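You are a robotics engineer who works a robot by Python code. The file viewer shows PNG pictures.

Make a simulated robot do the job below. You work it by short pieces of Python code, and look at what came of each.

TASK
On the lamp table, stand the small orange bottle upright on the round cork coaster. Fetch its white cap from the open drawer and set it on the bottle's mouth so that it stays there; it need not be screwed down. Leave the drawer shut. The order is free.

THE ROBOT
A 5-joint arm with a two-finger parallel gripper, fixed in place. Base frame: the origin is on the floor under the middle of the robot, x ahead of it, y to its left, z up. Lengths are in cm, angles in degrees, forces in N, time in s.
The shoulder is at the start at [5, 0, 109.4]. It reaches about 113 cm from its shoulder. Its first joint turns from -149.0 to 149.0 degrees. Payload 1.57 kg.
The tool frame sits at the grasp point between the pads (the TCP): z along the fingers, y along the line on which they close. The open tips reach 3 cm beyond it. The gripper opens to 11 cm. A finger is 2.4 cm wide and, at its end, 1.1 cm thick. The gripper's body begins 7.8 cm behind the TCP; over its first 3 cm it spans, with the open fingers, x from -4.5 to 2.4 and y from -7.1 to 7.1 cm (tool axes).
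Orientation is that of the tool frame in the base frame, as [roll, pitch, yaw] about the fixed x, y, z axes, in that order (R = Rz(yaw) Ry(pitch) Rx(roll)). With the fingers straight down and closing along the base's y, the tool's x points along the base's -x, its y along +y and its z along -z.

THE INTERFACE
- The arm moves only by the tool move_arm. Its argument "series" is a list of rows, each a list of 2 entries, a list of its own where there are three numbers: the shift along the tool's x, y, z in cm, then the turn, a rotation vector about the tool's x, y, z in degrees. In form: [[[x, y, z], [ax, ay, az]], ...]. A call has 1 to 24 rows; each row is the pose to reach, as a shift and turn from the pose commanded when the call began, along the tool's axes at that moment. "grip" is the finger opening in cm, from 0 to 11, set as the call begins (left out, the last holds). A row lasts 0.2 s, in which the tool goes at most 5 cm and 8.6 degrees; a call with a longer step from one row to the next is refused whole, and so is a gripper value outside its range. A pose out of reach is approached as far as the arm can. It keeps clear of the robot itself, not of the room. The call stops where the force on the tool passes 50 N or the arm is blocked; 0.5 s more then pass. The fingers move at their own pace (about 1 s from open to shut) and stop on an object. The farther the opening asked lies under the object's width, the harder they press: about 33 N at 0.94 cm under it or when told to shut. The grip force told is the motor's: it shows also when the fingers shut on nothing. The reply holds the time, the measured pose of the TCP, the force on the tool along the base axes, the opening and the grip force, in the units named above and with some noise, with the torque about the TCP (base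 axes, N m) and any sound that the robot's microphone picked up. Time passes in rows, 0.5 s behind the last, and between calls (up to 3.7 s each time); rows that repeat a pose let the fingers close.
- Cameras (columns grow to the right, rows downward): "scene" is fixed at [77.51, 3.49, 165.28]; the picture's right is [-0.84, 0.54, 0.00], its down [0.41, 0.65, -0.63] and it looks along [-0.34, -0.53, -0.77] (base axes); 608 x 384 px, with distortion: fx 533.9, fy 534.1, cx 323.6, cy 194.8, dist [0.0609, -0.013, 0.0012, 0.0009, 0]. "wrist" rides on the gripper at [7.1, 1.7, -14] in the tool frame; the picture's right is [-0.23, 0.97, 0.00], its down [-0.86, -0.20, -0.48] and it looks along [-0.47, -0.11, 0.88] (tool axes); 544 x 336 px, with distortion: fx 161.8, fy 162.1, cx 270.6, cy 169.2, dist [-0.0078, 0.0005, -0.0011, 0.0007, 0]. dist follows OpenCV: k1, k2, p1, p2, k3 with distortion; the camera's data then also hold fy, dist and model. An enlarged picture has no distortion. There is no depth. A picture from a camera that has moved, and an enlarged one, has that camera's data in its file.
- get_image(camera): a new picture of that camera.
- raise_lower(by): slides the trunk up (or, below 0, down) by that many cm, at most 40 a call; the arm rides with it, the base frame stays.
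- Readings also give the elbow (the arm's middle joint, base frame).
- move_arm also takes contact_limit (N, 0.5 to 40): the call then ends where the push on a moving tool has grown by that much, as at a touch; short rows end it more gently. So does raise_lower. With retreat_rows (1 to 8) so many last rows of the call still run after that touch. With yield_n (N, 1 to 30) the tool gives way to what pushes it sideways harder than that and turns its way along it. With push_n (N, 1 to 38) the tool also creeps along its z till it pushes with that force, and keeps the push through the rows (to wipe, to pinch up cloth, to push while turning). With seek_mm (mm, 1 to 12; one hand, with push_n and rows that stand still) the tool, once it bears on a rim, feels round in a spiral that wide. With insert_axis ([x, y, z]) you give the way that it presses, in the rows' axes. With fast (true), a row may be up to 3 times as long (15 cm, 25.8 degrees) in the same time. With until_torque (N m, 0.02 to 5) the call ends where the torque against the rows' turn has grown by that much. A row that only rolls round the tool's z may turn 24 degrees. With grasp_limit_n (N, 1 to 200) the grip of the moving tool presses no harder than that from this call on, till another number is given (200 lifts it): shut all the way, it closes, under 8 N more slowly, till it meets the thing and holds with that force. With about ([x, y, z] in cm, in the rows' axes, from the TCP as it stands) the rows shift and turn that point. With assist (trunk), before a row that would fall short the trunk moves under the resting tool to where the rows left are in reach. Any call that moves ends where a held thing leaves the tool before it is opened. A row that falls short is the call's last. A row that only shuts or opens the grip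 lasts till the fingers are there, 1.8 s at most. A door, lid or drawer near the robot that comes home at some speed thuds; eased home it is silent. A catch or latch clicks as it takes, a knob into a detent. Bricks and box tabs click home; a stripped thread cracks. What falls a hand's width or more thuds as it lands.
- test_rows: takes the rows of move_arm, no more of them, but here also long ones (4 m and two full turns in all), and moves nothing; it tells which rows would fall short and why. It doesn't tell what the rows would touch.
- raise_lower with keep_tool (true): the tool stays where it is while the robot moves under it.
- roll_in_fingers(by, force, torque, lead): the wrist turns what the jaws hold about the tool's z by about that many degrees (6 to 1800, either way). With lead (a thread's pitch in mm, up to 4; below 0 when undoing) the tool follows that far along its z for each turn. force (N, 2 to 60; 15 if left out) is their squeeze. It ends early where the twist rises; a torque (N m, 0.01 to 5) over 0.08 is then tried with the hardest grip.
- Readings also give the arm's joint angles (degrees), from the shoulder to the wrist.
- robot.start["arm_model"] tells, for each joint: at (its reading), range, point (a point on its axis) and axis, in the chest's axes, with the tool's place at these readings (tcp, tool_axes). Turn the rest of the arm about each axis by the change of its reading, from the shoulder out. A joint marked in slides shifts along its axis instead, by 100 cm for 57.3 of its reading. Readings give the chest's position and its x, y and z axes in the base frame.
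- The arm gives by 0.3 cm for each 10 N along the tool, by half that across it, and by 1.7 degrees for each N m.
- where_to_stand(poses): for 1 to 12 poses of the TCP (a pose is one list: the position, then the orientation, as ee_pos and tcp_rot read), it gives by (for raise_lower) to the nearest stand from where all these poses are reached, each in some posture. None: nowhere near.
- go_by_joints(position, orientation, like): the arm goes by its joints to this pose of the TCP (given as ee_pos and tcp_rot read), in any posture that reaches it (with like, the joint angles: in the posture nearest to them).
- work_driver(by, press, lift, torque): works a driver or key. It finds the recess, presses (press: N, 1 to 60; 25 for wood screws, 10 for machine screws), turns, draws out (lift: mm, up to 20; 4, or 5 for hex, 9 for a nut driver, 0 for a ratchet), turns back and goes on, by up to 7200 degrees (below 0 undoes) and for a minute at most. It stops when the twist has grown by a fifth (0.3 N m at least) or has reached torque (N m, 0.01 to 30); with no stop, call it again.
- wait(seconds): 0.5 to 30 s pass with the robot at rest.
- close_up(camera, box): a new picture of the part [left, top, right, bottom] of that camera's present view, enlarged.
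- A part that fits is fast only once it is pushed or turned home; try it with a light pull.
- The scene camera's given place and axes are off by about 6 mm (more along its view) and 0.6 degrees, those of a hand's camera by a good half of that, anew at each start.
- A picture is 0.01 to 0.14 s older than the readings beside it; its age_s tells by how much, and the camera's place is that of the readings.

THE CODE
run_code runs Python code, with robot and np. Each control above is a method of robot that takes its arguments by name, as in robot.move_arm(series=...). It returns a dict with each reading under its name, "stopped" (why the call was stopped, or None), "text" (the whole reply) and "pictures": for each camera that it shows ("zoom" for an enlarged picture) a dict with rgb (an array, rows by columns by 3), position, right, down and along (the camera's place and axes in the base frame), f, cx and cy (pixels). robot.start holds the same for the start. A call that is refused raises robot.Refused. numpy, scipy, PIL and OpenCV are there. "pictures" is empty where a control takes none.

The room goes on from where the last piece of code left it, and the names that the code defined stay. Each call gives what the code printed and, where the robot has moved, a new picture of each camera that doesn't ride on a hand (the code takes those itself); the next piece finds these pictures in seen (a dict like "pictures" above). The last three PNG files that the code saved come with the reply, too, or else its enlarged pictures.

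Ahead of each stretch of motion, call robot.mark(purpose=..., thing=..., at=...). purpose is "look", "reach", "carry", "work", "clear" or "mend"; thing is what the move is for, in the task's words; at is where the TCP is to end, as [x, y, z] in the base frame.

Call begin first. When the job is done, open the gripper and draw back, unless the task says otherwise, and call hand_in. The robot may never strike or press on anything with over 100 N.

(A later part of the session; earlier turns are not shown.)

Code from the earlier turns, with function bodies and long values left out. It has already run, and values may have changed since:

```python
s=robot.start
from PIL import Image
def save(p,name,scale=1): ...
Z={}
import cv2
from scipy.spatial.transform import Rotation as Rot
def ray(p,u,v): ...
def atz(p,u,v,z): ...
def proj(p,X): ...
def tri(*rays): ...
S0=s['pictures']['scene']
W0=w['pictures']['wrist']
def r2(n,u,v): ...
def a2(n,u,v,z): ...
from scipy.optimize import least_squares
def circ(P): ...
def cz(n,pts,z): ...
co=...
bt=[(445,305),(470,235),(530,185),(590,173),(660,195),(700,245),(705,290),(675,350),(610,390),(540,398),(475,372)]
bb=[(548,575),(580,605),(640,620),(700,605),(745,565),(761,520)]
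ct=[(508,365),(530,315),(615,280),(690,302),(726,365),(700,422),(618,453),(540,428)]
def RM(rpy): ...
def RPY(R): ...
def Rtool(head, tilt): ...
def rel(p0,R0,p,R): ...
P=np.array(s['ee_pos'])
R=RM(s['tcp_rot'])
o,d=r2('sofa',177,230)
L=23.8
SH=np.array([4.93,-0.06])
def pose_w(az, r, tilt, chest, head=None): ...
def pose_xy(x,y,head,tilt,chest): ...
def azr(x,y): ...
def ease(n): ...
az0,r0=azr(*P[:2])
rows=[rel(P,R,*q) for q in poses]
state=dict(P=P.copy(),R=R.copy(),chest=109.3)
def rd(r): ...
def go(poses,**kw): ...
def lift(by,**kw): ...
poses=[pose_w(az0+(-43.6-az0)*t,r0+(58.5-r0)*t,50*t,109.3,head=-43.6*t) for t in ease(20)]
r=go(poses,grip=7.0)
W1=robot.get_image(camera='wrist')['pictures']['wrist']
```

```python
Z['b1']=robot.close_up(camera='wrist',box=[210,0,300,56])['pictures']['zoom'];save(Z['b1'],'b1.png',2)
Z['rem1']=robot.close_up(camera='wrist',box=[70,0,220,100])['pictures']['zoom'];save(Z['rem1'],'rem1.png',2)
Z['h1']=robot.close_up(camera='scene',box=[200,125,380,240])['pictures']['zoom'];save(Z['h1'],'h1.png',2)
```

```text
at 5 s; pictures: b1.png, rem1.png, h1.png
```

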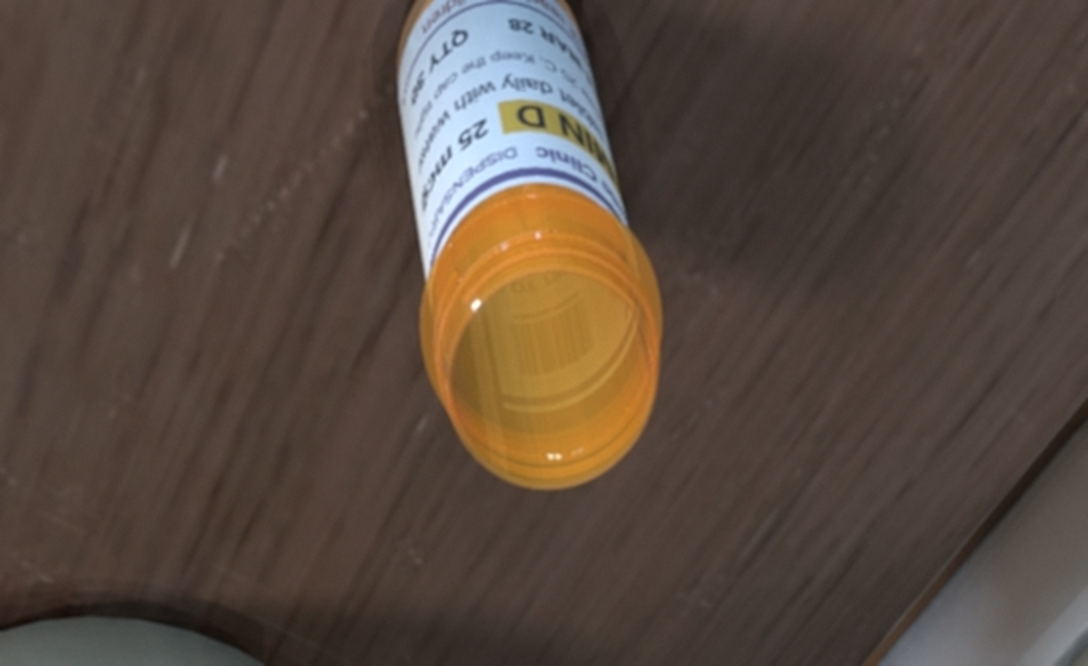

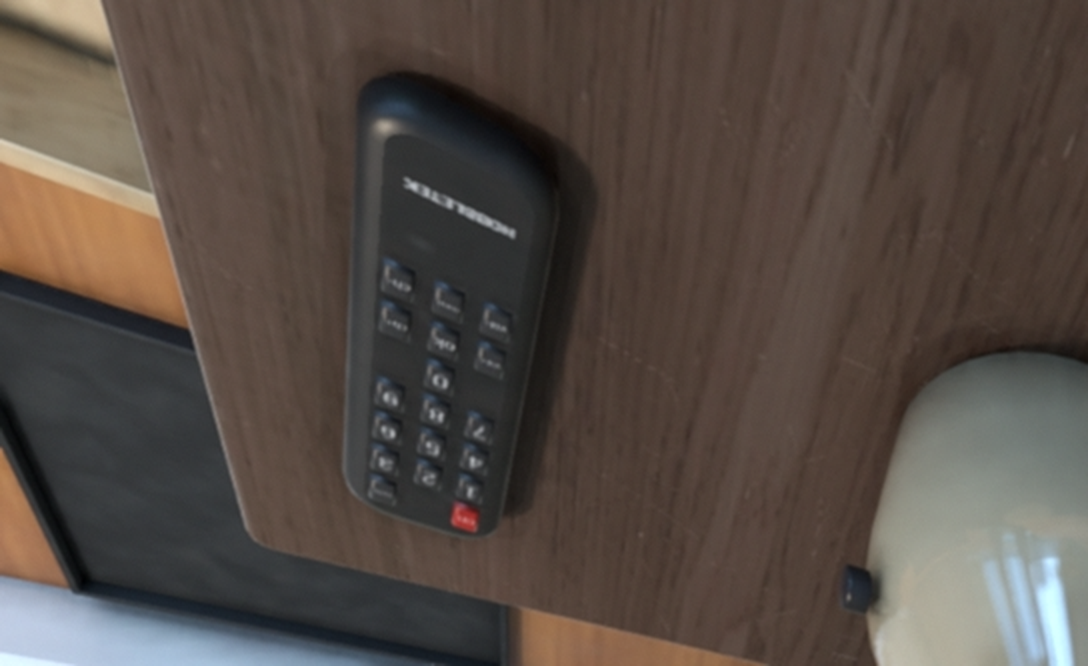

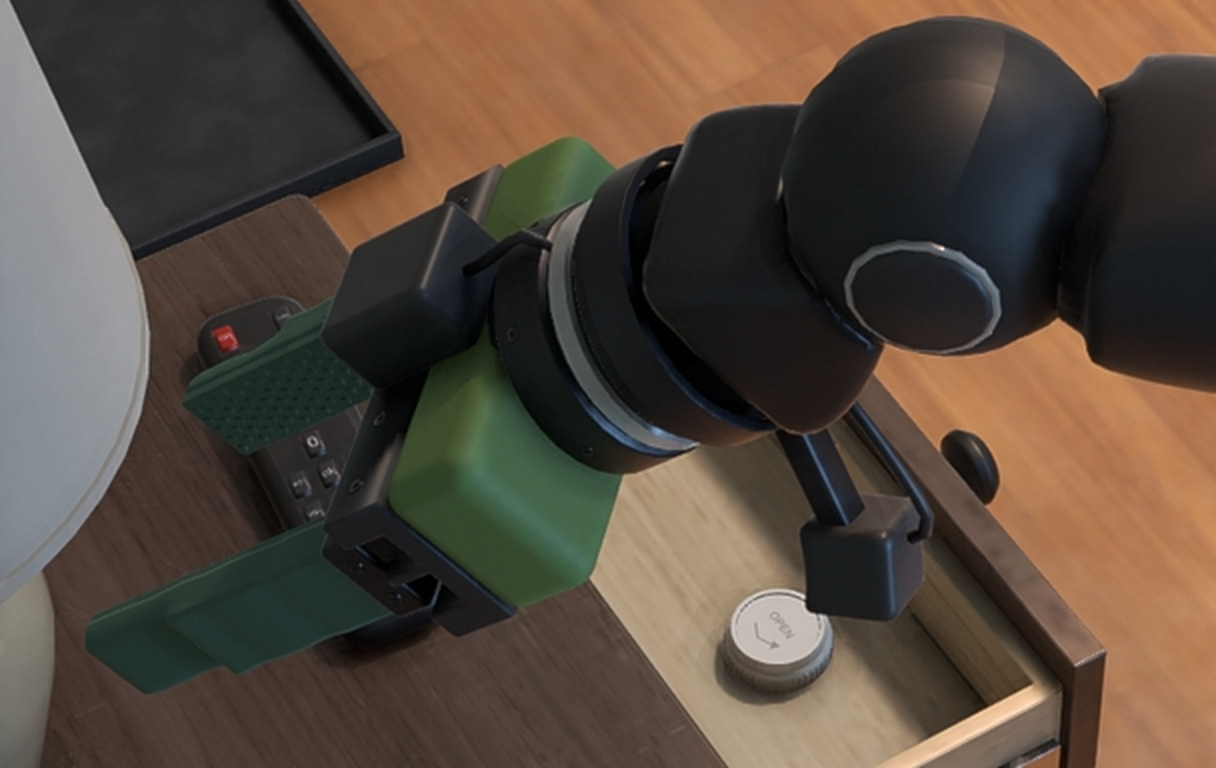

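```python
for nm,a,b in [('D',('bottle',709,444),('b1',533,118)),('red',('dr',25,172),('rem1',465,518)),('0',('dr',114,276),('rem1',439,381)),('corner',('dr',103,28),('rem1',252,541)),('scratch',('bottle',713,152),('b1',180,245))]:
    print(nm,tri(r2(*a),r2(*b)))
bt1=[(445,370),(455,425),(490,472),(545,490),(600,474),(640,425),(652,360),(630,295),(560,258),(490,280)]
for z in (64,64.5,65,65.5): print(z,cz('b1',bt1,z),cz('bottle',bt,z))
```

```text
D (array([ 66.43, -56.89,  63.31]), [np.float64(0.09897628180080555), np.float64(0.09897628180081558)])
red (array([ 48.68, -85.74,  61.76]), [np.float64(0.20077085564790165), np.float64(0.20077085564789357)])
0 (array([ 48.3 , -78.76,  62.4 ]), [np.float64(0.15898652760554763), np.float64(0.15898652760556076)])
corner (array([ 42.03, -92.85,  59.72]), [np.float64(0.24965099413572717), np.float64(0.2496509941357368)])
scratch (array([ 63.87, -63.44,  59.64]), [np.float64(0.0694463661421727), np.float64(0.06944636614217331)])
64 [ 68.39 -59.71   1.83   0.04] [ 67.   -59.66   1.81   0.02]
64.5 [ 68.12 -59.43   1.8    0.04] [ 67.05 -59.34   1.81   0.02]
65 [ 67.85 -59.16   1.77   0.04] [ 67.11 -59.03   1.8    0.02]
65.5 [ 67.59 -58.88   1.74   0.04] [ 67.16 -58.72   1.79   0.02]
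at 5 s; pictures: none, as the robot has not moved
```

```python
poseL={0:(np.array(s['ee_pos']),RM(s['tcp_rot'])),1:(np.array(r['ee_pos']),RM(r['tcp_rot']))}
r=lift(-26.4)
poseL[2]=(np.array(r['ee_pos']),RM(r['tcp_rot']))
W2=robot.get_image(camera='wrist')['pictures']['wrist'];save(W2,'w2.png',2)
c=proj(W2,[[67.2,-58.5,63]])[0];print(c)
Z['b2']=robot.close_up(camera='wrist',box=[int(c[0]-70),int(c[1]-45),int(c[0]+70),int(c[1]+45)])['pictures']['zoom'];save(Z['b2'],'b2.png',2)
Z['h2']=robot.close_up(camera='scene',box=[185,225,325,315])['pictures']['zoom'];save(Z['h2'],'h2.png',2)
```

```text
{'time_s': 8.4, 'ee_pos': [60.55, -52.87, 67.73], 'tcp_rot': [-179.9, 49.9, 136.7], 'force': [0.0, -1.0, -0.2], 'width': 7.01, 'grasp_force': 0.0, 'joint angles': [43.8, 0.0, 0.0, 3.6, 0.4, -40.0, -0.5], 'chest position': [-0.11, -0.11, 82.78], 'stopped': None}
cmd [ 60.5  -52.98  67.64] err [0.05 0.11 0.09]
[277.81 148.91]
at 8 s; pictures: scene, w2.png, b2.png, h2.png
```

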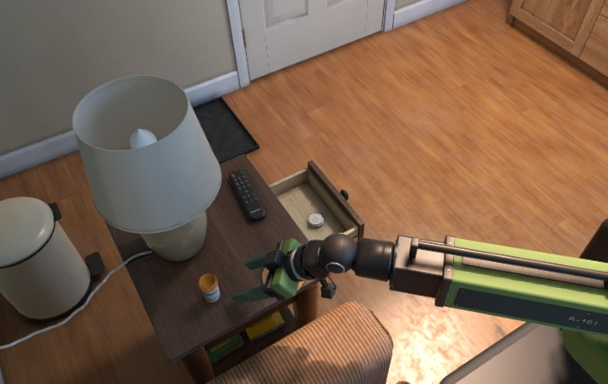

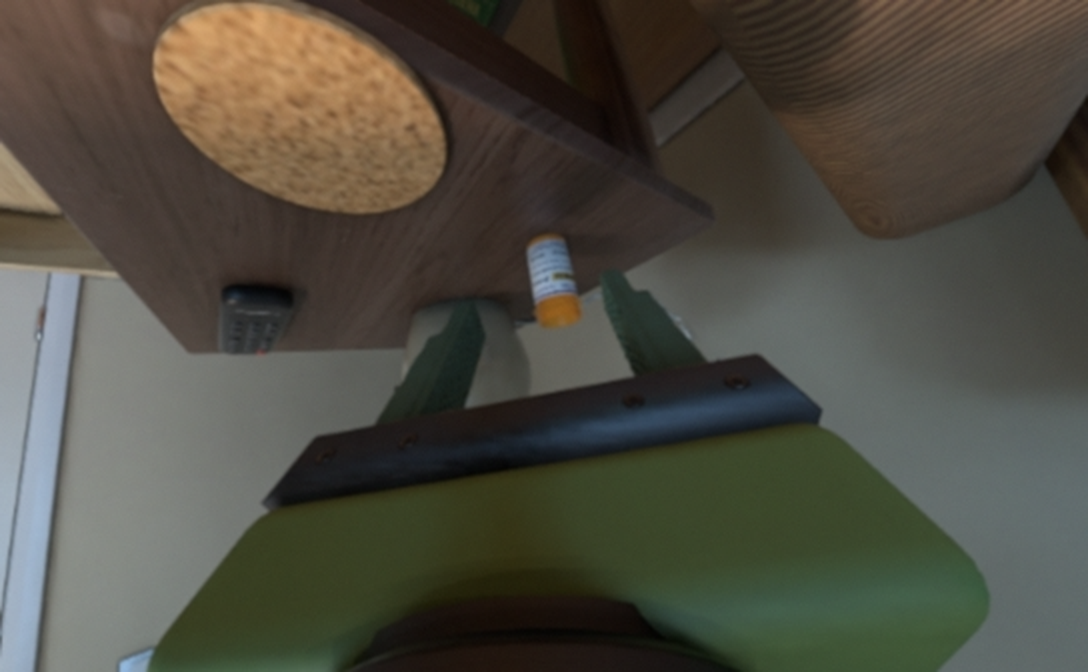

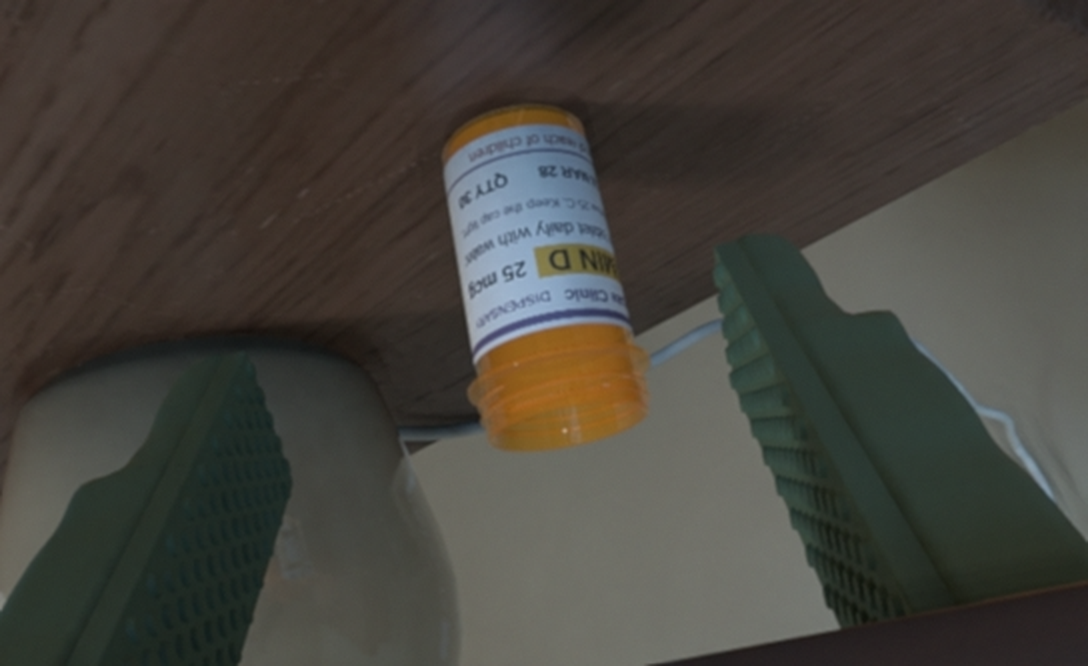

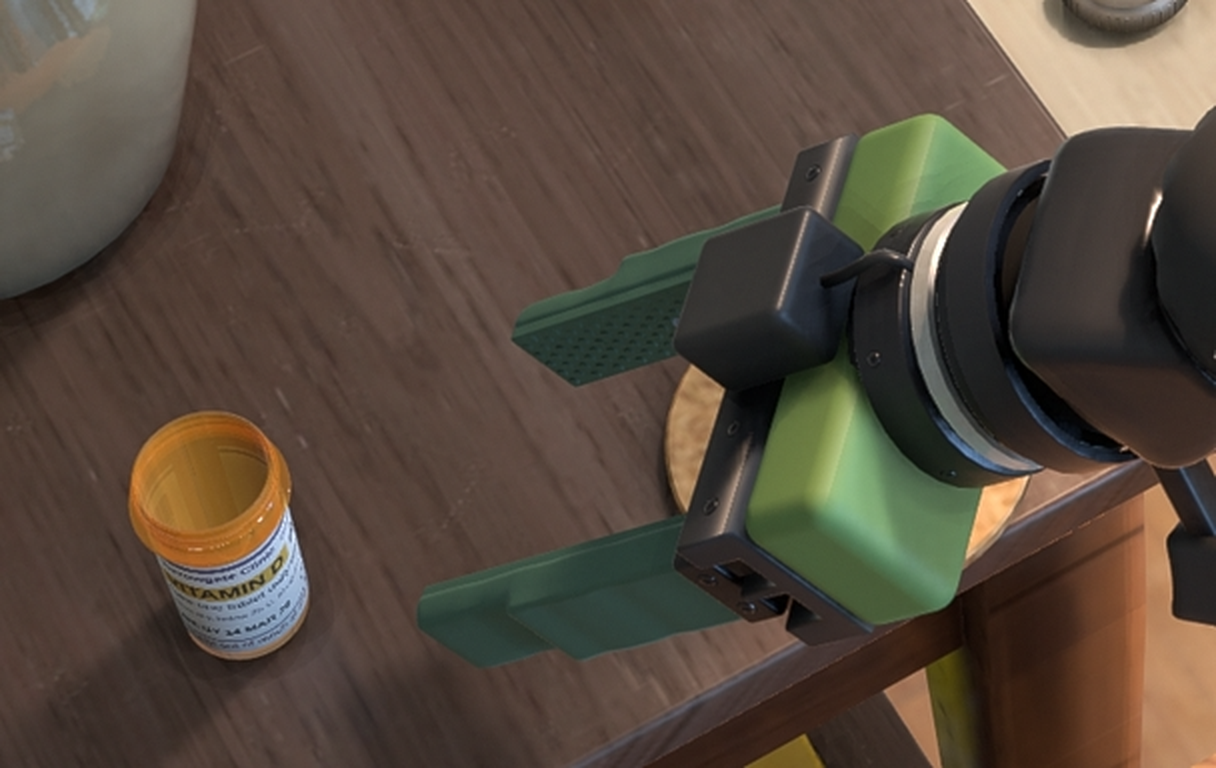

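```python
Z['W2']=W2;Z['W1']=W1;Z['W0']=W0;Z['S0']=S0
Z['co2']=robot.close_up(camera='wrist',box=[65,0,240,112])['pictures']['zoom'];save(Z['co2'],'co2.png',2)
Z['f2']=robot.close_up(camera='wrist',box=[70,130,170,192])['pictures']['zoom'];save(Z['f2'],'f2.png',2)
view={'wk':0,'sofa':0,'W0':0,'b1':1,'rem1':1,'W1':1,'b2':2,'W2':2,'co2':2,'f2':2} # wrist views -> pose id
def corr(n,x):
    p=dict(Z[n])
    if n in view:
        Rt=poseL[view[n]][1];dp=Rt@x[6:9];dR=Rot.from_rotvec(Rt@x[9:12],degrees=True).as_matrix()
    else: dp=x[0:3];dR=Rot.from_rotvec(x[3:6],degrees=True).as_matrix()
    p['position']=np.array(p['position'])+dp
    for k in('right','down','along'):p[k]=dR@np.array(p[k])
    return p
pts={'D':[('bottle',709,444),('b1',533,118),('b2',561,262)],
'8':[('bottle',722,520),('b1',514,26),('b2',543,171)],
'red':[('dr',25,172),('rem1',465,518)],'0':[('dr',114,276),('rem1',439,381)],
'corner':[('dr',103,28),('rem1',252,541)],'scratch':[('bottle',713,152),('b1',180,245)],
'topnear':[('dr',905,486),('wk',750,440)],'topfar':[('dr',555,66),('wk',50,572)],'knob':[('dr',771,298),('wk',381,387)],'botnear':[('dr',896,601),('wk',734,316)]}
tool=[((-1.2,-3.5,3),1,('h1',184,405)),((1.2,-3.5,3),1,('h1',246,453)),((-1.2,-3.5,3),2,('h2',512,338)),((1.2,-3.5,3),2,('h2',576,386)),
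((-1.2,-5.5,3),0,('hand',246,497)),((1.2,-5.5,3),0,('hand',288,478)),
((1.2,-3.5,3),2,('b2',245,352)),((-1.2,-3.5,3),2,('b2',292,485)),((1.2,3.5,3),2,('b2',716,250)),((1.2,-5.5,3),0,('wk',100,55)),((-1.2,-5.5,3),0,('wk',170,225))]
def BA(verbose=True):
    names=list(pts)
    x0=np.r_[np.zeros(12),np.concatenate([tri(*[r2(*o) for o in pts[n]])[0] for n in names])]
    def perp(p,u,v,X):
        o,d=ray(p,u/2-.25,v/2-.25);e=(X-o)-d*((X-o)@d);return e,np.linalg.norm(X-o)
    def res(x,show=False):
        C={n:corr(n,x) for n in Z};out=[x[0:3]/.6,x[3:6]/.5,x[6:9]/.3,x[9:12]/.3]
        for i,n in enumerate(names):
            for (c,u,v) in pts[n]:
                e,D=perp(C[c],u,v,x[12+3*i:15+3*i]);sg=0.05+(0.002*D if c in view else 0);out.append(e/sg)
                if show: print(n,c,x[12+3*i:15+3*i],round(np.linalg.norm(e),2))
        for q,k,(c,u,v) in tool:
            X=poseL[k][0]+poseL[k][1]@np.array(q);e,D=perp(C[c],u,v,X);out.append(e/(0.08 if c in view else 0.15))
            if show: print(q,c,e)
        return np.concatenate(out)
    sol=least_squares(res,x0);
    if verbose: res(sol.x,True)
    print(sol.x[:12]);return sol.x
X=BA()
```

```text
D bottle [ 67.47 -57.73  61.86] 0.02
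D b1 [ 67.47 -57.73  61.86] 0.14
D b2 [ 67.47 -57.73  61.86] 0.06
8 bottle [ 67.6  -57.81  59.67] 0.01
8 b1 [ 67.6  -57.81  59.67] 0.1
8 b2 [ 67.6  -57.81  59.67] 0.03
red dr [ 49.2  -87.93  59.8 ] 0.01
red rem1 [ 49.2  -87.93  59.8 ] 0.08
0 dr [ 48.72 -81.07  60.04] 0.01
0 rem1 [ 48.72 -81.07  60.04] 0.08
corner dr [ 42.41 -95.06  57.88] 0.01
corner rem1 [ 42.41 -95.06  57.88] 0.13
scratch bottle [ 64.9  -64.5   58.07] 0.0
scratch b1 [ 64.9  -64.5   58.07] 0.01
topnear dr [ 26.09 -59.86  54.27] 0.0
topnear wk [ 26.09 -59.86  54.27] 0.04
topfar dr [ 26.   -85.98  54.33] 0.0
topfar wk [ 26.   -85.98  54.33] 0.02
knob dr [ 23.44 -73.03  50.41] 0.0
knob wk [ 23.44 -73.03  50.41] 0.04
botnear dr [ 26.02 -59.85  46.39] 0.01
botnear wk [ 26.02 -59.85  46.39] 0.08
(-1.2, -3.5, 3) h1 [-0.05 -0.04  0.04]
(1.2, -3.5, 3) h1 [-0.07  0.07 -0.04]
(-1.2, -3.5, 3) h2 [ 0.08  0.   -0.02]
(1.2, -3.5, 3) h2 [ 0.01  0.04 -0.03]
(-1.2, -5.5, 3) hand [ 0.04 -0.05  0.01]
(1.2, -5.5, 3) hand [ 0.02 -0.05  0.02]
(1.2, -3.5, 3) b2 [0.07 0.03 0.03]
(-1.2, -3.5, 3) b2 [0.1  0.04 0.08]
(1.2, 3.5, 3) b2 [-0.06 -0.06 -0.03]
(1.2, -5.5, 3) wk [-0.08 -0.03 -0.01]
(-1.2, -5.5, 3) wk [ 0.01 -0.01  0.01]
[ 0.51  0.46  0.47 -0.11 -0.27  0.23 -0.36  0.15  0.08 -0.15  0.05  0.11]
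at 8 s; pictures: co2.png, f2.png
```

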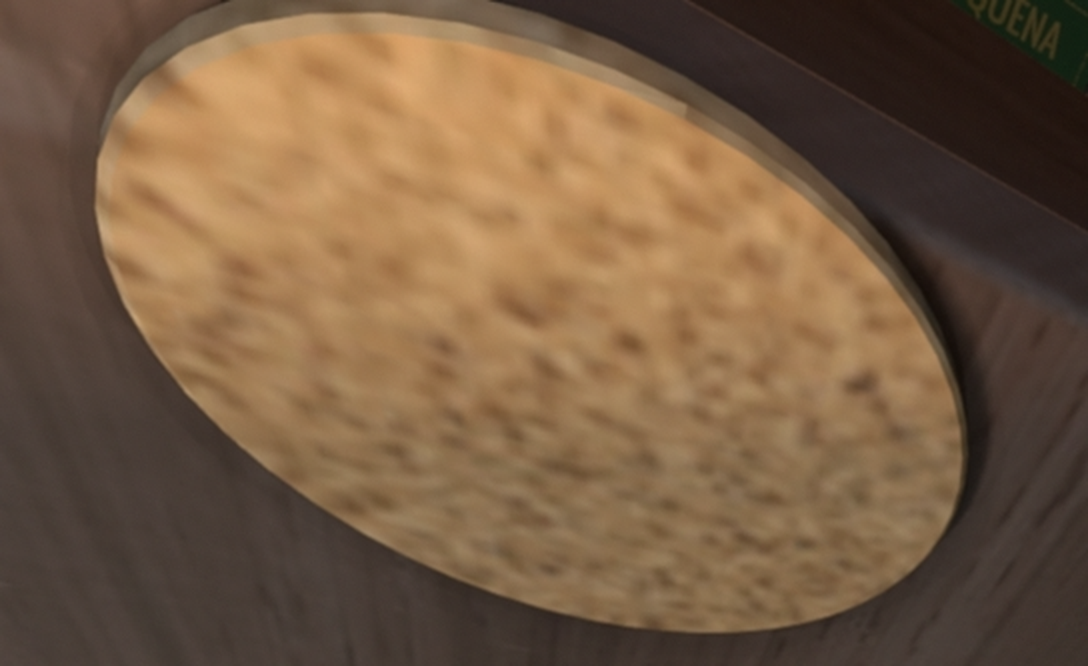

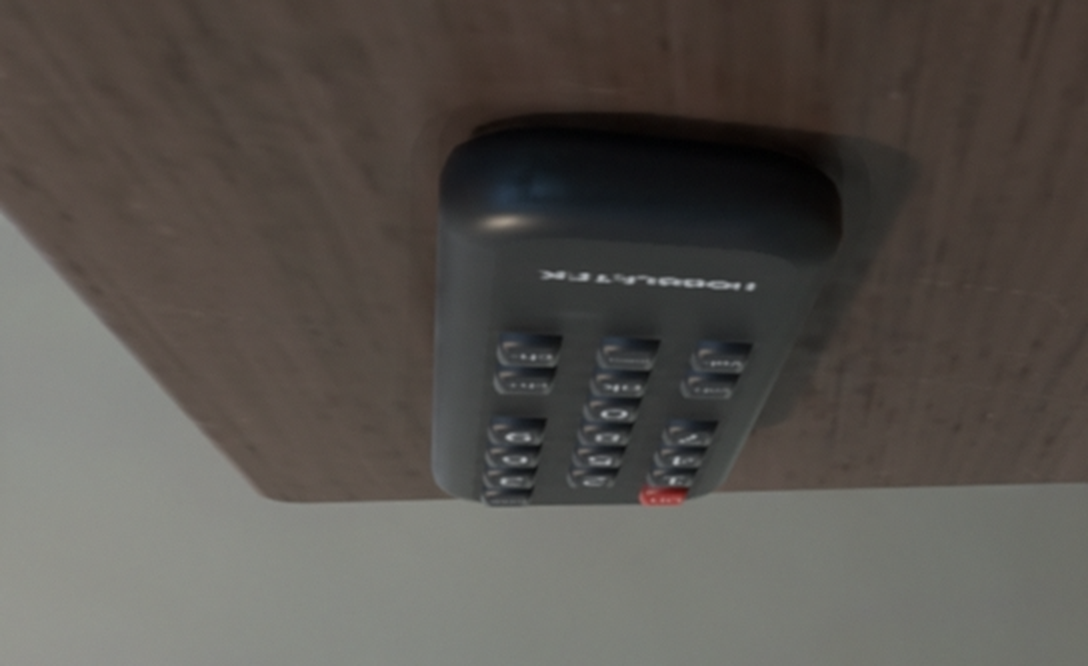

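```python
pts['red'].append(('f2',665,498));pts['0'].append(('f2',614,413));pts['corner'].append(('f2',272,500))
pts['spot']=[('coaster',512,572),('co2',860,383)]
pts['spot2']=[('coaster',638,457),('co2',628,343)]
pts['notch']=[('coaster',733,615),('co2',686,106)]
X=BA()
def a2(n,u,v,z): return atz(corr(n,X),u/2-.25,v/2-.25,z)
def r2c(n,u,v): return ray(corr(n,X),u/2-.25,v/2-.25)
co2=[(96,200),(130,310),(200,405),(340,520),(520,602),(700,632),(850,610),(945,535),(963,450)]
for z in (58,58.3,58.6): print('coaster',z,cz('coaster',co,z),cz('co2',co2,z))
for z in (64.2,64.6,65): print('top',z,cz('b1',bt1,z),cz('bottle',bt,z))
for z in (57.7,58,58.3): print('bot',z,cz('bottle',bb,z))
for z in (49,49.5,50): print('captop',z,cz('cap',ct,z))
print('floor',[a2('dr',524,212,z) for z in (47,47.5,48)],[ (a2('dr',522,135,z),a2('dr',833,516,z)) for z in (52.5,)])
print(a2('dr',526,79,54.3),a2('dr',875,502,54.3))
```

```text
D bottle [ 67.46 -57.73  61.86] 0.02
D b1 [ 67.46 -57.73  61.86] 0.15
D b2 [ 67.46 -57.73  61.86] 0.06
8 bottle [ 67.59 -57.82  59.67] 0.01
8 b1 [ 67.59 -57.82  59.67] 0.1
8 b2 [ 67.59 -57.82  59.67] 0.03
red dr [ 49.16 -88.    59.73] 0.01
red rem1 [ 49.16 -88.    59.73] 0.07
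red f2 [ 49.16 -88.    59.73] 0.04
0 dr [ 48.65 -81.26  59.82] 0.01
0 rem1 [ 48.65 -81.26  59.82] 0.09
0 f2 [ 48.65 -81.26  59.82] 0.01
corner dr [ 42.36 -95.16  57.79] 0.01
corner rem1 [ 42.36 -95.16  57.79] 0.14
corner f2 [ 42.36 -95.16  57.79] 0.0
scratch bottle [ 64.88 -64.51  58.07] 0.0
scratch b1 [ 64.88 -64.51  58.07] 0.01
topnear dr [ 26.07 -59.89  54.25] 0.0
topnear wk [ 26.07 -59.89  54.25] 0.04
topfar dr [ 25.98 -86.01  54.31] 0.0
topfar wk [ 25.98 -86.01  54.31] 0.01
knob dr [ 23.42 -73.06  50.39] 0.0
knob wk [ 23.42 -73.06  50.39] 0.04
botnear dr [ 25.99 -59.88  46.36] 0.01
botnear wk [ 25.99 -59.88  46.36] 0.08
spot coaster [ 55.19 -52.68  58.57] 0.0
spot co2 [ 55.19 -52.68  58.57] 0.0
spot2 coaster [ 52.4  -53.47  58.53] 0.01
spot2 co2 [ 52.4  -53.47  58.53] 0.04
notch coaster [ 52.57 -50.09  58.56] 0.01
notch co2 [ 52.57 -50.09  58.56] 0.02
(-1.2, -3.5, 3) h1 [-0.04 -0.04  0.04]
(1.2, -3.5, 3) h1 [-0.06  0.06 -0.03]
(-1.2, -3.5, 3) h2 [ 0.09  0.01 -0.02]
(1.2, -3.5, 3) h2 [ 0.02  0.04 -0.03]
(-1.2, -5.5, 3) hand [ 0.04 -0.05 -0.  ]
(1.2, -5.5, 3) hand [ 0.02 -0.04  0.01]
(1.2, -3.5, 3) b2 [0.07 0.03 0.03]
(-1.2, -3.5, 3) b2 [0.1  0.03 0.08]
(1.2, 3.5, 3) b2 [-0.06 -0.05 -0.04]
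(1.2, -5.5, 3) wk [-0.08 -0.04 -0.01]
(-1.2, -5.5, 3) wk [ 0.01 -0.02  0.01]
[ 0.53  0.46  0.43 -0.12 -0.26  0.23 -0.38  0.15  0.1  -0.12  0.09  0.13]
coaster 58 [ 52.28 -55.36   4.94   0.02] [ 52.52 -55.68   5.17   0.02]
coaster 58.3 [ 52.35 -55.19   4.93   0.02] [ 52.48 -55.36   5.05   0.02]
coaster 58.6 [ 52.42 -55.03   4.91   0.02] [ 52.44 -55.03   4.93   0.02]
top 64.2 [ 68.76 -59.69   1.82   0.04] [ 68.2  -59.66   1.82   0.02]
top 64.6 [ 68.54 -59.47   1.8    0.04] [ 68.24 -59.41   1.81   0.02]
top 65 [ 68.33 -59.26   1.78   0.04] [ 68.28 -59.16   1.81   0.02]
bot 57.7 [ 68.28 -59.51   1.63   0.01]
bot 58 [ 68.3  -59.34   1.63   0.01]
bot 58.3 [ 68.33 -59.16   1.62   0.01]
captop 49 [ 34.08 -71.09   1.92   0.01]
captop 49.5 [ 34.27 -70.77   1.91   0.01]
captop 50 [ 34.45 -70.45   1.9    0.01]
floor [array([ 28.25, -85.19,  47.  ]), array([ 28.46, -84.81,  47.5 ]), array([ 28.67, -84.44,  48.  ])] [(array([ 28.4, -84.8,  52.5]), array([ 28.45, -61.21,  52.5 ]))]
[ 27.4  -86.03  54.3 ] [ 27.5  -59.86  54.3 ]
at 8 s; pictures: none, as the robot has not moved
```

```python
B=np.array([68.3,-59.3]);CO=np.array([52.43,-55.03])
CH=82.9
azb,rb=azr(*B);print(azb,rb)
def pose_t(az,rt,tilt,chest,head=None):
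    return pose_w(az,rt-L*np.sin(np.radians(tilt)),tilt,chest,head)
rt0=58.5+L*np.sin(np.radians(50))
poses=[pose_t(-43.6+(azb+43.6)*min(1,t*2.5),rt0+(rb-0.4-rt0)*t,50+(31-50)*t,CH) for t in ease(8)]
print([q[0] for q in poses])
robot.mark(purpose='reach',thing='small orange bottle',at=[float(v) for v in poses[-1][0]])
r=go(poses)
poseL[3]=(np.array(r['ee_pos']),RM(r['tcp_rot']))
Z['b3']=robot.close_up(camera='wrist',box=[200,115,345,205])['pictures']['zoom'];view['b3']=3;save(Z['b3'],'b3.png',2)
Z['h3']=robot.close_up(camera='scene',box=[165,235,285,320])['pictures']['zoom'];save(Z['h3'],'h3.png',2)
```

```text
-43.0707761596589 86.74753310613507
[array([ 61.19, -53.42,  67.14]), array([ 62.17, -54.05,  66.45]), array([ 63.34, -54.8 ,  65.66]), array([ 64.5 , -55.74,  64.84]), array([ 65.58, -56.76,  64.08]), array([ 66.58, -57.69,  63.41]), array([ 67.42, -58.48,  62.89]), array([ 68.01, -59.03,  62.54])]
{'time_s': 10.4, 'ee_pos': [67.93, -58.95, 62.6], 'tcp_rot': [-179.9, 31.1, 137.0], 'force': [0.3, 0.3, 0.0], 'width': 7.01, 'grasp_force': 0.1, 'joint angles': [43.1, 0.0, 0.0, 12.5, 0.0, -58.9, -0.2], 'chest position': [-0.11, -0.11, 82.82], 'stopped': None}
cmd [ 68.01 -59.03  62.54] err [-0.08  0.08  0.06] [-0.13 -0.01  0.02]
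at 10 s; pictures: scene, b3.png, h3.png
```

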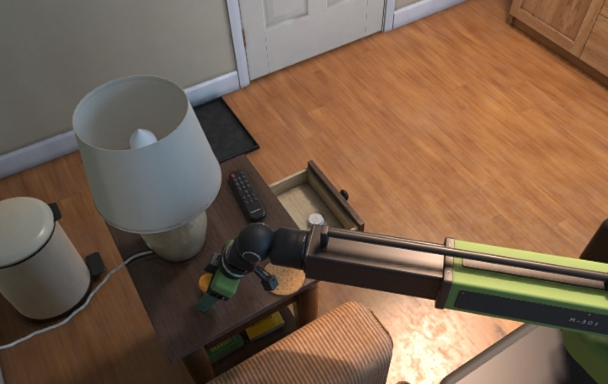

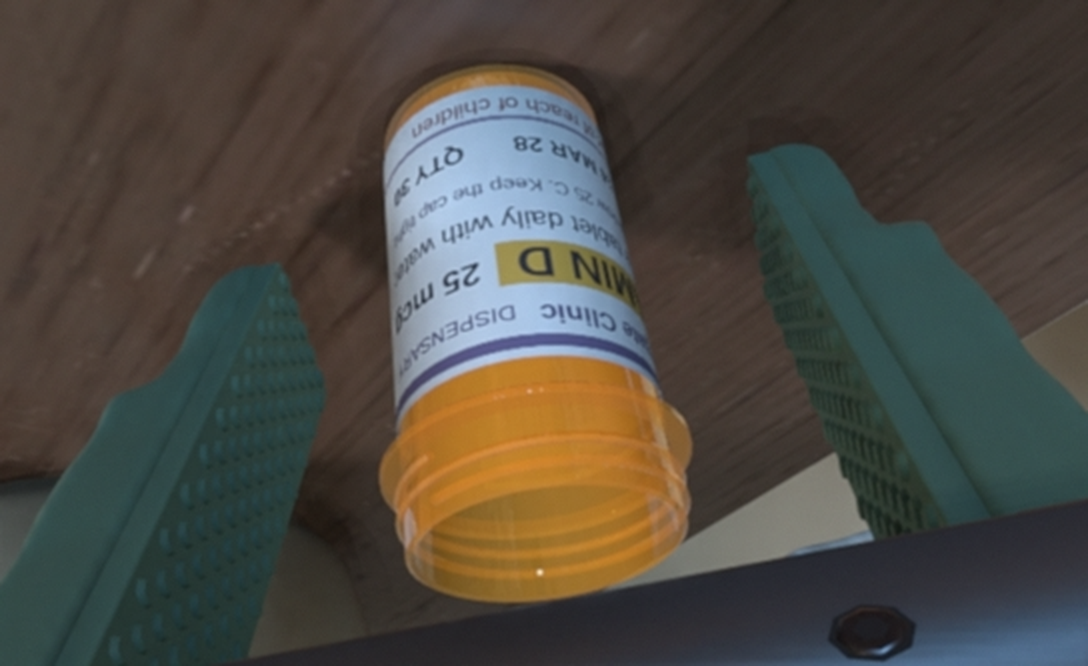

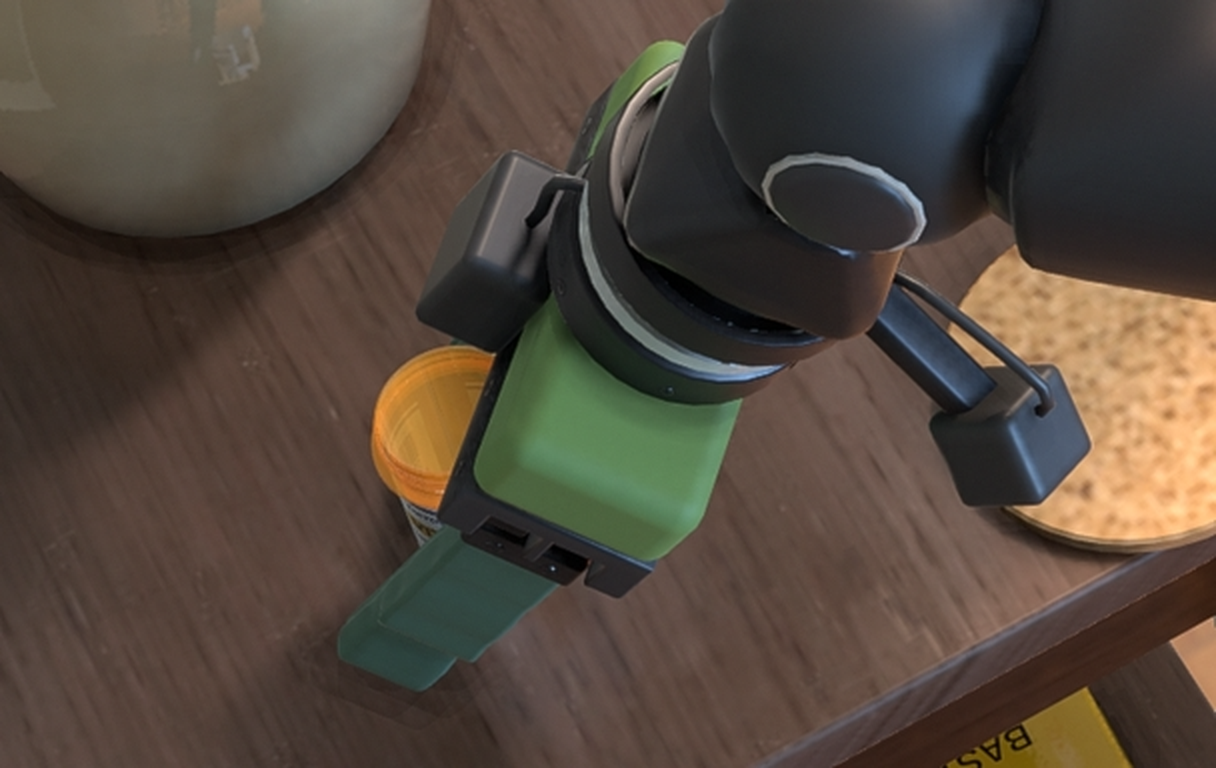

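```python
print(tri(r2c('b3',536,262),r2c('bottle',709,444),r2c('b2',561,262)))
m3=[(404,555),(420,582),(460,598),(510,603),(570,598),(630,580),(675,550),(686,522)]
for z in (64.6,64.8,65): print(z,cz('b3',m3,z))
bo3=[(390,125),(420,88),(460,69),(500,64),(550,74),(585,100)]
for z in (58,58.15): print(z,cz('b3',bo3,z))
def overlay(n,curves,name):
    p=corr(n,X);im=cv2.resize(np.asarray(p['rgb']).astype(np.uint8),None,fx=2,fy=2,interpolation=cv2.INTER_CUBIC)
    for C,col in curves:
        uv=proj(p,C)*2+.5
        for a in uv: cv2.circle(im,(int(round(a[0])),int(round(a[1]))),1,col,-1)
    Image.fromarray(im).save(name)
def ring(c,r,R=np.eye(3),n=72):
    t=np.linspace(0,2*np.pi,n,endpoint=False);return np.array(c)+(np.c_[r*np.cos(t),r*np.sin(t),0*t])@R.T
Pm,Rm=poseL[3]
fin=[Pm+Rm@np.array([x,y,z]) for x in(-1.2,1.2) for y in(-3.5,3.5) for z in np.linspace(-5,3,33)]
overlay('b3',[(ring([*B,64.8],1.8),(0,255,0)),(ring([*B,63.7],2.05),(0,0,255)),(ring([*B,58.05],1.63),(0,255,0)),(np.array(fin),(255,0,0))],'o.png')
```

```text
(array([ 67.46, -57.71,  61.83]), [np.float64(0.056032685702528624), np.float64(0.051232830029447285), np.float64(0.027805838214996915)])
64.6 [ 68.82 -59.83   1.85   0.02]
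64.8 [ 68.53 -59.48   1.79   0.02]
65 [ 68.24 -59.13   1.73   0.02]
58 [ 68.43 -59.35   1.62   0.01]
58.15 [ 68.33 -59.22   1.6    0.01]
at 10 s; pictures: o.png
```

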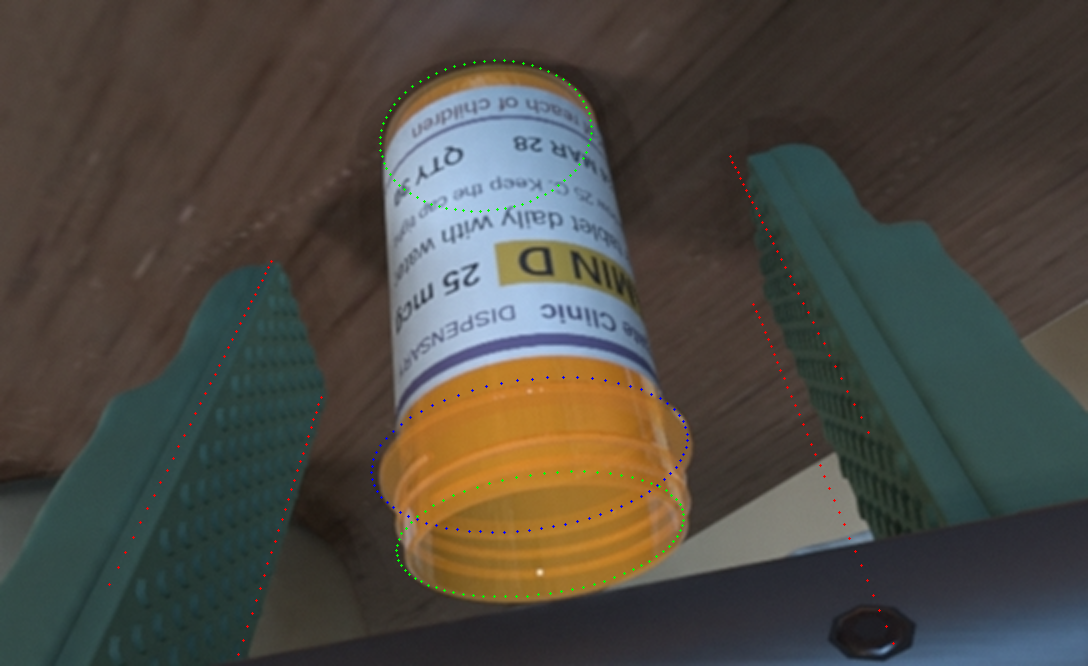

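```python
B=np.array([68.38,-59.33]);azb,rb=azr(*B)
q=pose_t(azb,rb+0.3,31,CH)
robot.mark(purpose='reach',thing='small orange bottle',at=[float(v) for v in q[0]])
r=go([q],grip=5.5)
r=go([q],grip=0,grasp_limit_n=12)
poseL[4]=(np.array(r['ee_pos']),RM(r['tcp_rot']))
Z['b4']=robot.close_up(camera='wrist',box=[200,115,345,205])['pictures']['zoom'];view['b4']=4;save(Z['b4'],'b4.png',2)
```

```text
{'time_s': 11.3, 'ee_pos': [68.54, -59.35, 62.63], 'tcp_rot': [180.0, 31.0, 137.0], 'force': [0.6, -0.4, 0.0], 'width': 5.54, 'grasp_force': 0.1, 'joint angles': [43.1, 0.0, 0.0, 13.0, 0.0, -59.0, -0.1], 'chest position': [-0.11, -0.11, 82.82], 'stopped': None}
cmd [ 68.6  -59.53  62.54] err [-0.06  0.18  0.09] [ 0.   -0.    0.05]
{'time_s': 13.3, 'ee_pos': [68.51, -59.35, 62.62], 'tcp_rot': [-179.9, 30.9, 137.1], 'force': [0.8, -1.2, 0.6], 'width': 3.46, 'grasp_force': 10.6, 'joint angles': [43.1, 0.0, 0.0, 13.0, 0.0, -59.1, -0.2], 'chest position': [-0.11, -0.11, 82.82], 'stopped': None}
cmd [ 68.6  -59.53  62.54] err [-0.09  0.18  0.08] [0.01 0.13 0.1 ]
at 13 s; pictures: scene, b4.png
```

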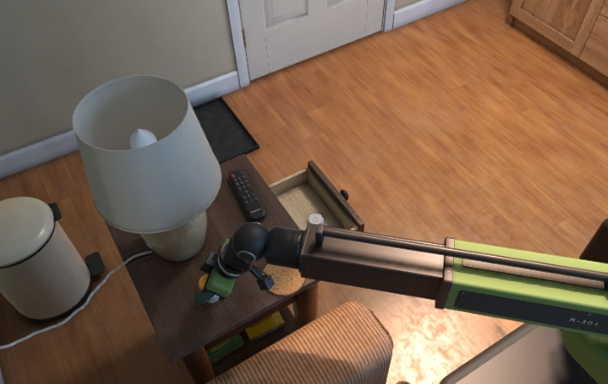

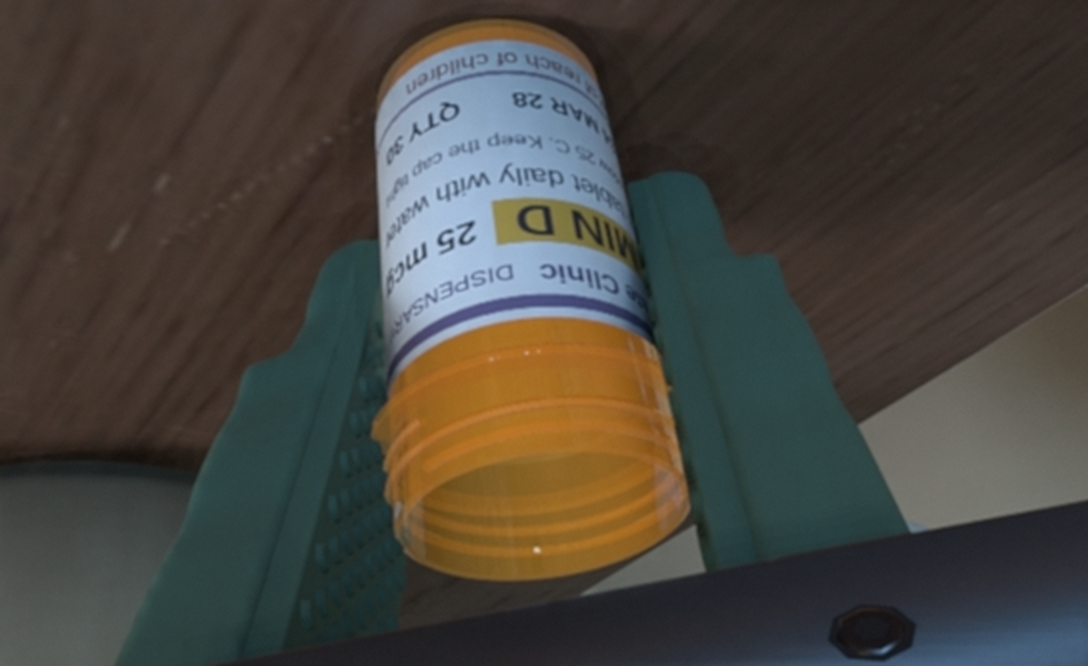

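```python
azc,rc=azr(*CO);print(azc,rc)
robot.mark(purpose='carry',thing='small orange bottle',at=[52.5,-55.1,63.1])
r=lift(3.0);CH+=3.0
poses=[pose_t(azb+(azc-azb)*t,rb+0.3+(rc+0.05-rb-0.3)*t,31,CH) for t in ease(9)]
r=go(poses)
poseL[5]=(np.array(r['ee_pos']),RM(r['tcp_rot']))
Z['b5']=robot.close_up(camera='wrist',box=[200,115,345,205])['pictures']['zoom'];view['b5']=5;save(Z['b5'],'b5.png',2)
Z['c5']=robot.close_up(camera='wrist',box=[160,70,370,200])['pictures']['zoom'];view['c5']=5
overlay('c5',[(ring([*CO,58.57],4.92),(0,255,0)),(ring([*CO,58.57],1.63),(0,255,0))],'o.png')
```

```text
-49.16945160435481 72.64950722475686
{'time_s': 14.3, 'ee_pos': [68.43, -59.4, 65.48], 'tcp_rot': [-179.9, 30.9, 137.1], 'force': [0.2, -0.4, 0.0], 'width': 3.46, 'grasp_force': 9.9, 'joint angles': [43.1, 0.0, 0.0, 13.0, 0.1, -59.1, -0.2], 'chest position': [-0.05, 0.05, 85.86], 'stopped': None}
cmd [ 68.6  -59.53  65.54] err [-0.17  0.13 -0.06]
{'time_s': 16.7, 'ee_pos': [52.37, -55.02, 65.51], 'tcp_rot': [179.8, 30.9, 131.0], 'force': [-0.3, 0.4, 0.0], 'width': 3.46, 'grasp_force': 9.8, 'joint angles': [49.4, 0.0, 0.0, 4.8, 0.4, -59.0, -0.5], 'chest position': [-0.05, 0.05, 85.85], 'stopped': None}
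cmd [ 52.46 -55.07  65.54] err [-0.09  0.05 -0.03] [ 0.19 -0.06  0.27]
at 17 s; pictures: scene, b5.png, o.png
```

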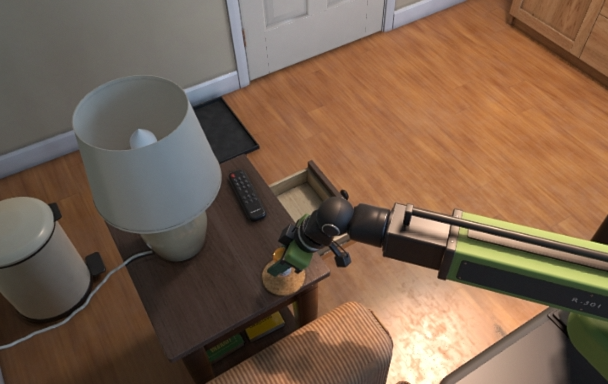

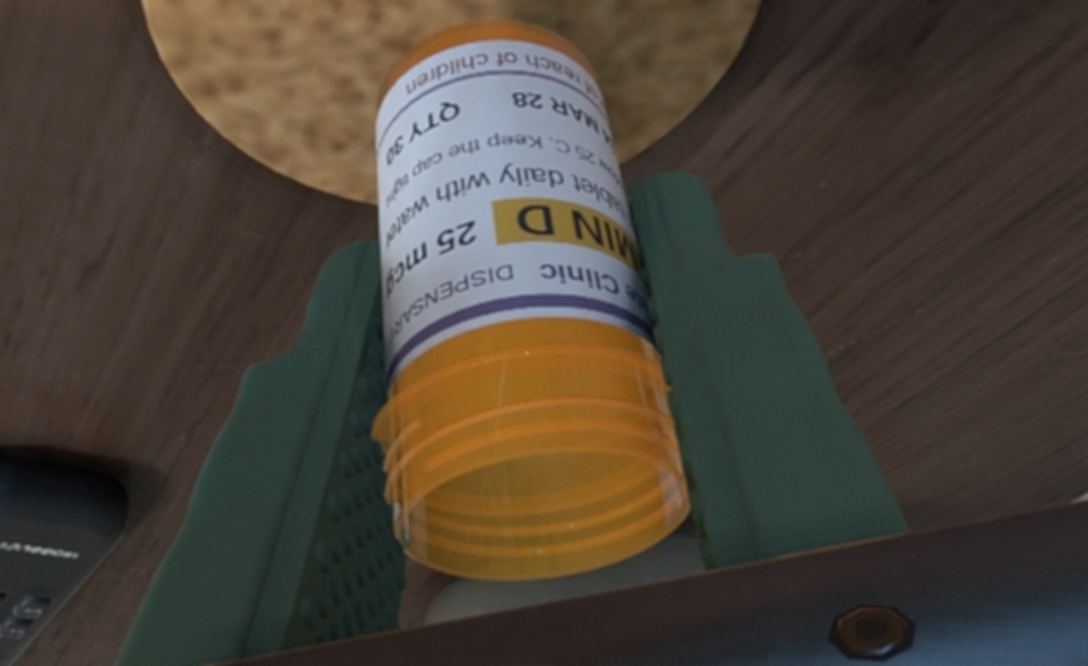

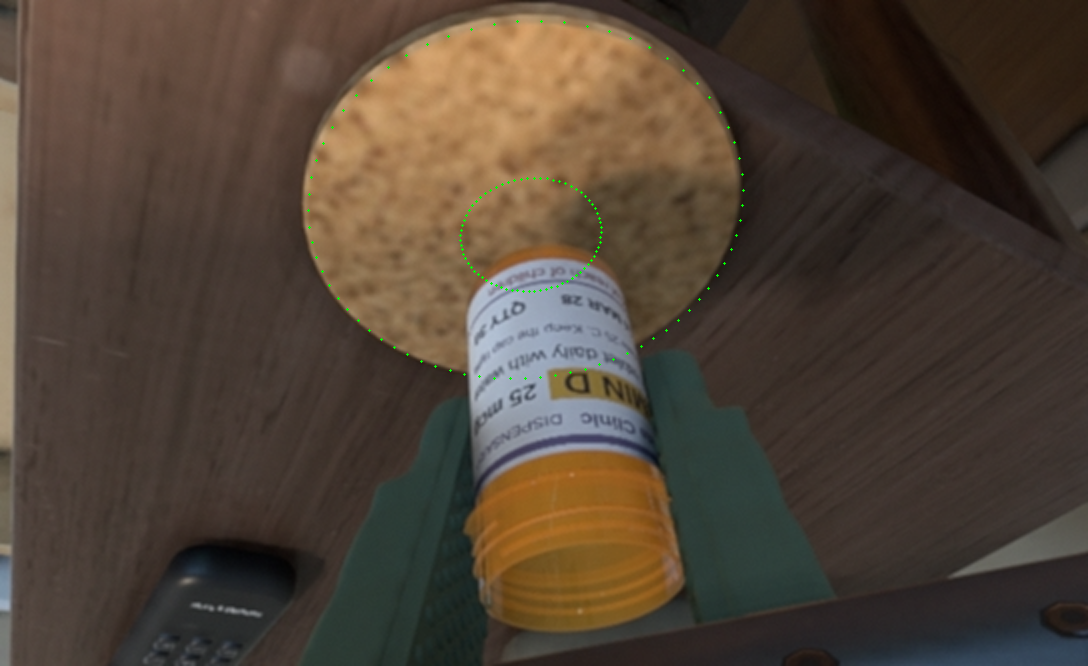

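```python
r=lift(-2.55,contact_limit=3)
print(r['text'])
poseL[6]=(np.array(r['ee_pos']),RM(r['tcp_rot']))
Z['b6']=robot.close_up(camera='wrist',box=[200,105,345,195])['pictures']['zoom'];view['b6']=6;save(Z['b6'],'b6.png',2)
Z['h6']=robot.close_up(camera='scene',box=[245,240,325,300])['pictures']['zoom'];save(Z['h6'],'h6.png',2)
```

```text
{'time_s': 19.2, 'ee_pos': [52.32, -55.0, 63.14], 'tcp_rot': [179.9, 31.0, 131.0], 'force': [0.0, 0.1, 1.8], 'width': 3.46, 'grasp_force': 9.9, 'joint angles': [49.3, 0.0, 0.0, 4.8, 0.3, -59.0, -0.4], 'chest position': [-0.16, -0.05, 83.52], 'stopped': 'the force on the tool changed by as much as was asked; the commanded pose is now the measured one'}
time_s: 19.2
ee_pos: [52.32, -55.0, 63.14]
tcp_rot: [179.9, 31.0, 131.0]
force: [0.0, 0.1, 1.8]
ft_torque: [-0.01, 0.04, -0.02]
width: 3.46
grasp_force: 9.9
joint angles: [49.3, 0.0, 0.0, 4.8, 0.3, -59.0, -0.4]
elbow: [37.95, -38.25, 83.71]
trunk travel left (down, up): [-33.1, 63.9]
chest position: [-0.16, -0.05, 83.52]
chest axes: [[1.0, 0.0001, 0.0002], [-0.0001, 1.0, -0.0001], [-0.0002, 0.0001, 1.0]]
stopped: the force on the tool changed by as much as was asked; the commanded pose is now the measured one
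cmd [ 52.46 -55.07  63.21] err [-0.14  0.07 -0.07]
time_s: 19.2
ee_pos: [52.32, -55.0, 63.14]
tcp_rot: [179.9, 31.0, 131.0]
force: [0.0, 0.1, 1.8]
ft_torque: [-0.01, 0.04, -0.02]
width: 3.46
grasp_force: 9.9
joint angles: [49.3, 0.0, 0.0, 4.8, 0.3, -59.0, -0.4]
elbow: [37.95, -38.25, 83.71]
trunk travel left (down, up): [-33.1, 63.9]
chest position: [-0.16, -0.05, 83.52]
chest axes: [[1.0, 0.0001, 0.0002], [-0.0001, 1.0, -0.0001], [-0.0002, 0.0001, 1.0]]
stopped: the force on the tool changed by as much as was asked; the commanded pose is now the measured one
at 19 s; pictures: scene, b6.png, h6.png
```

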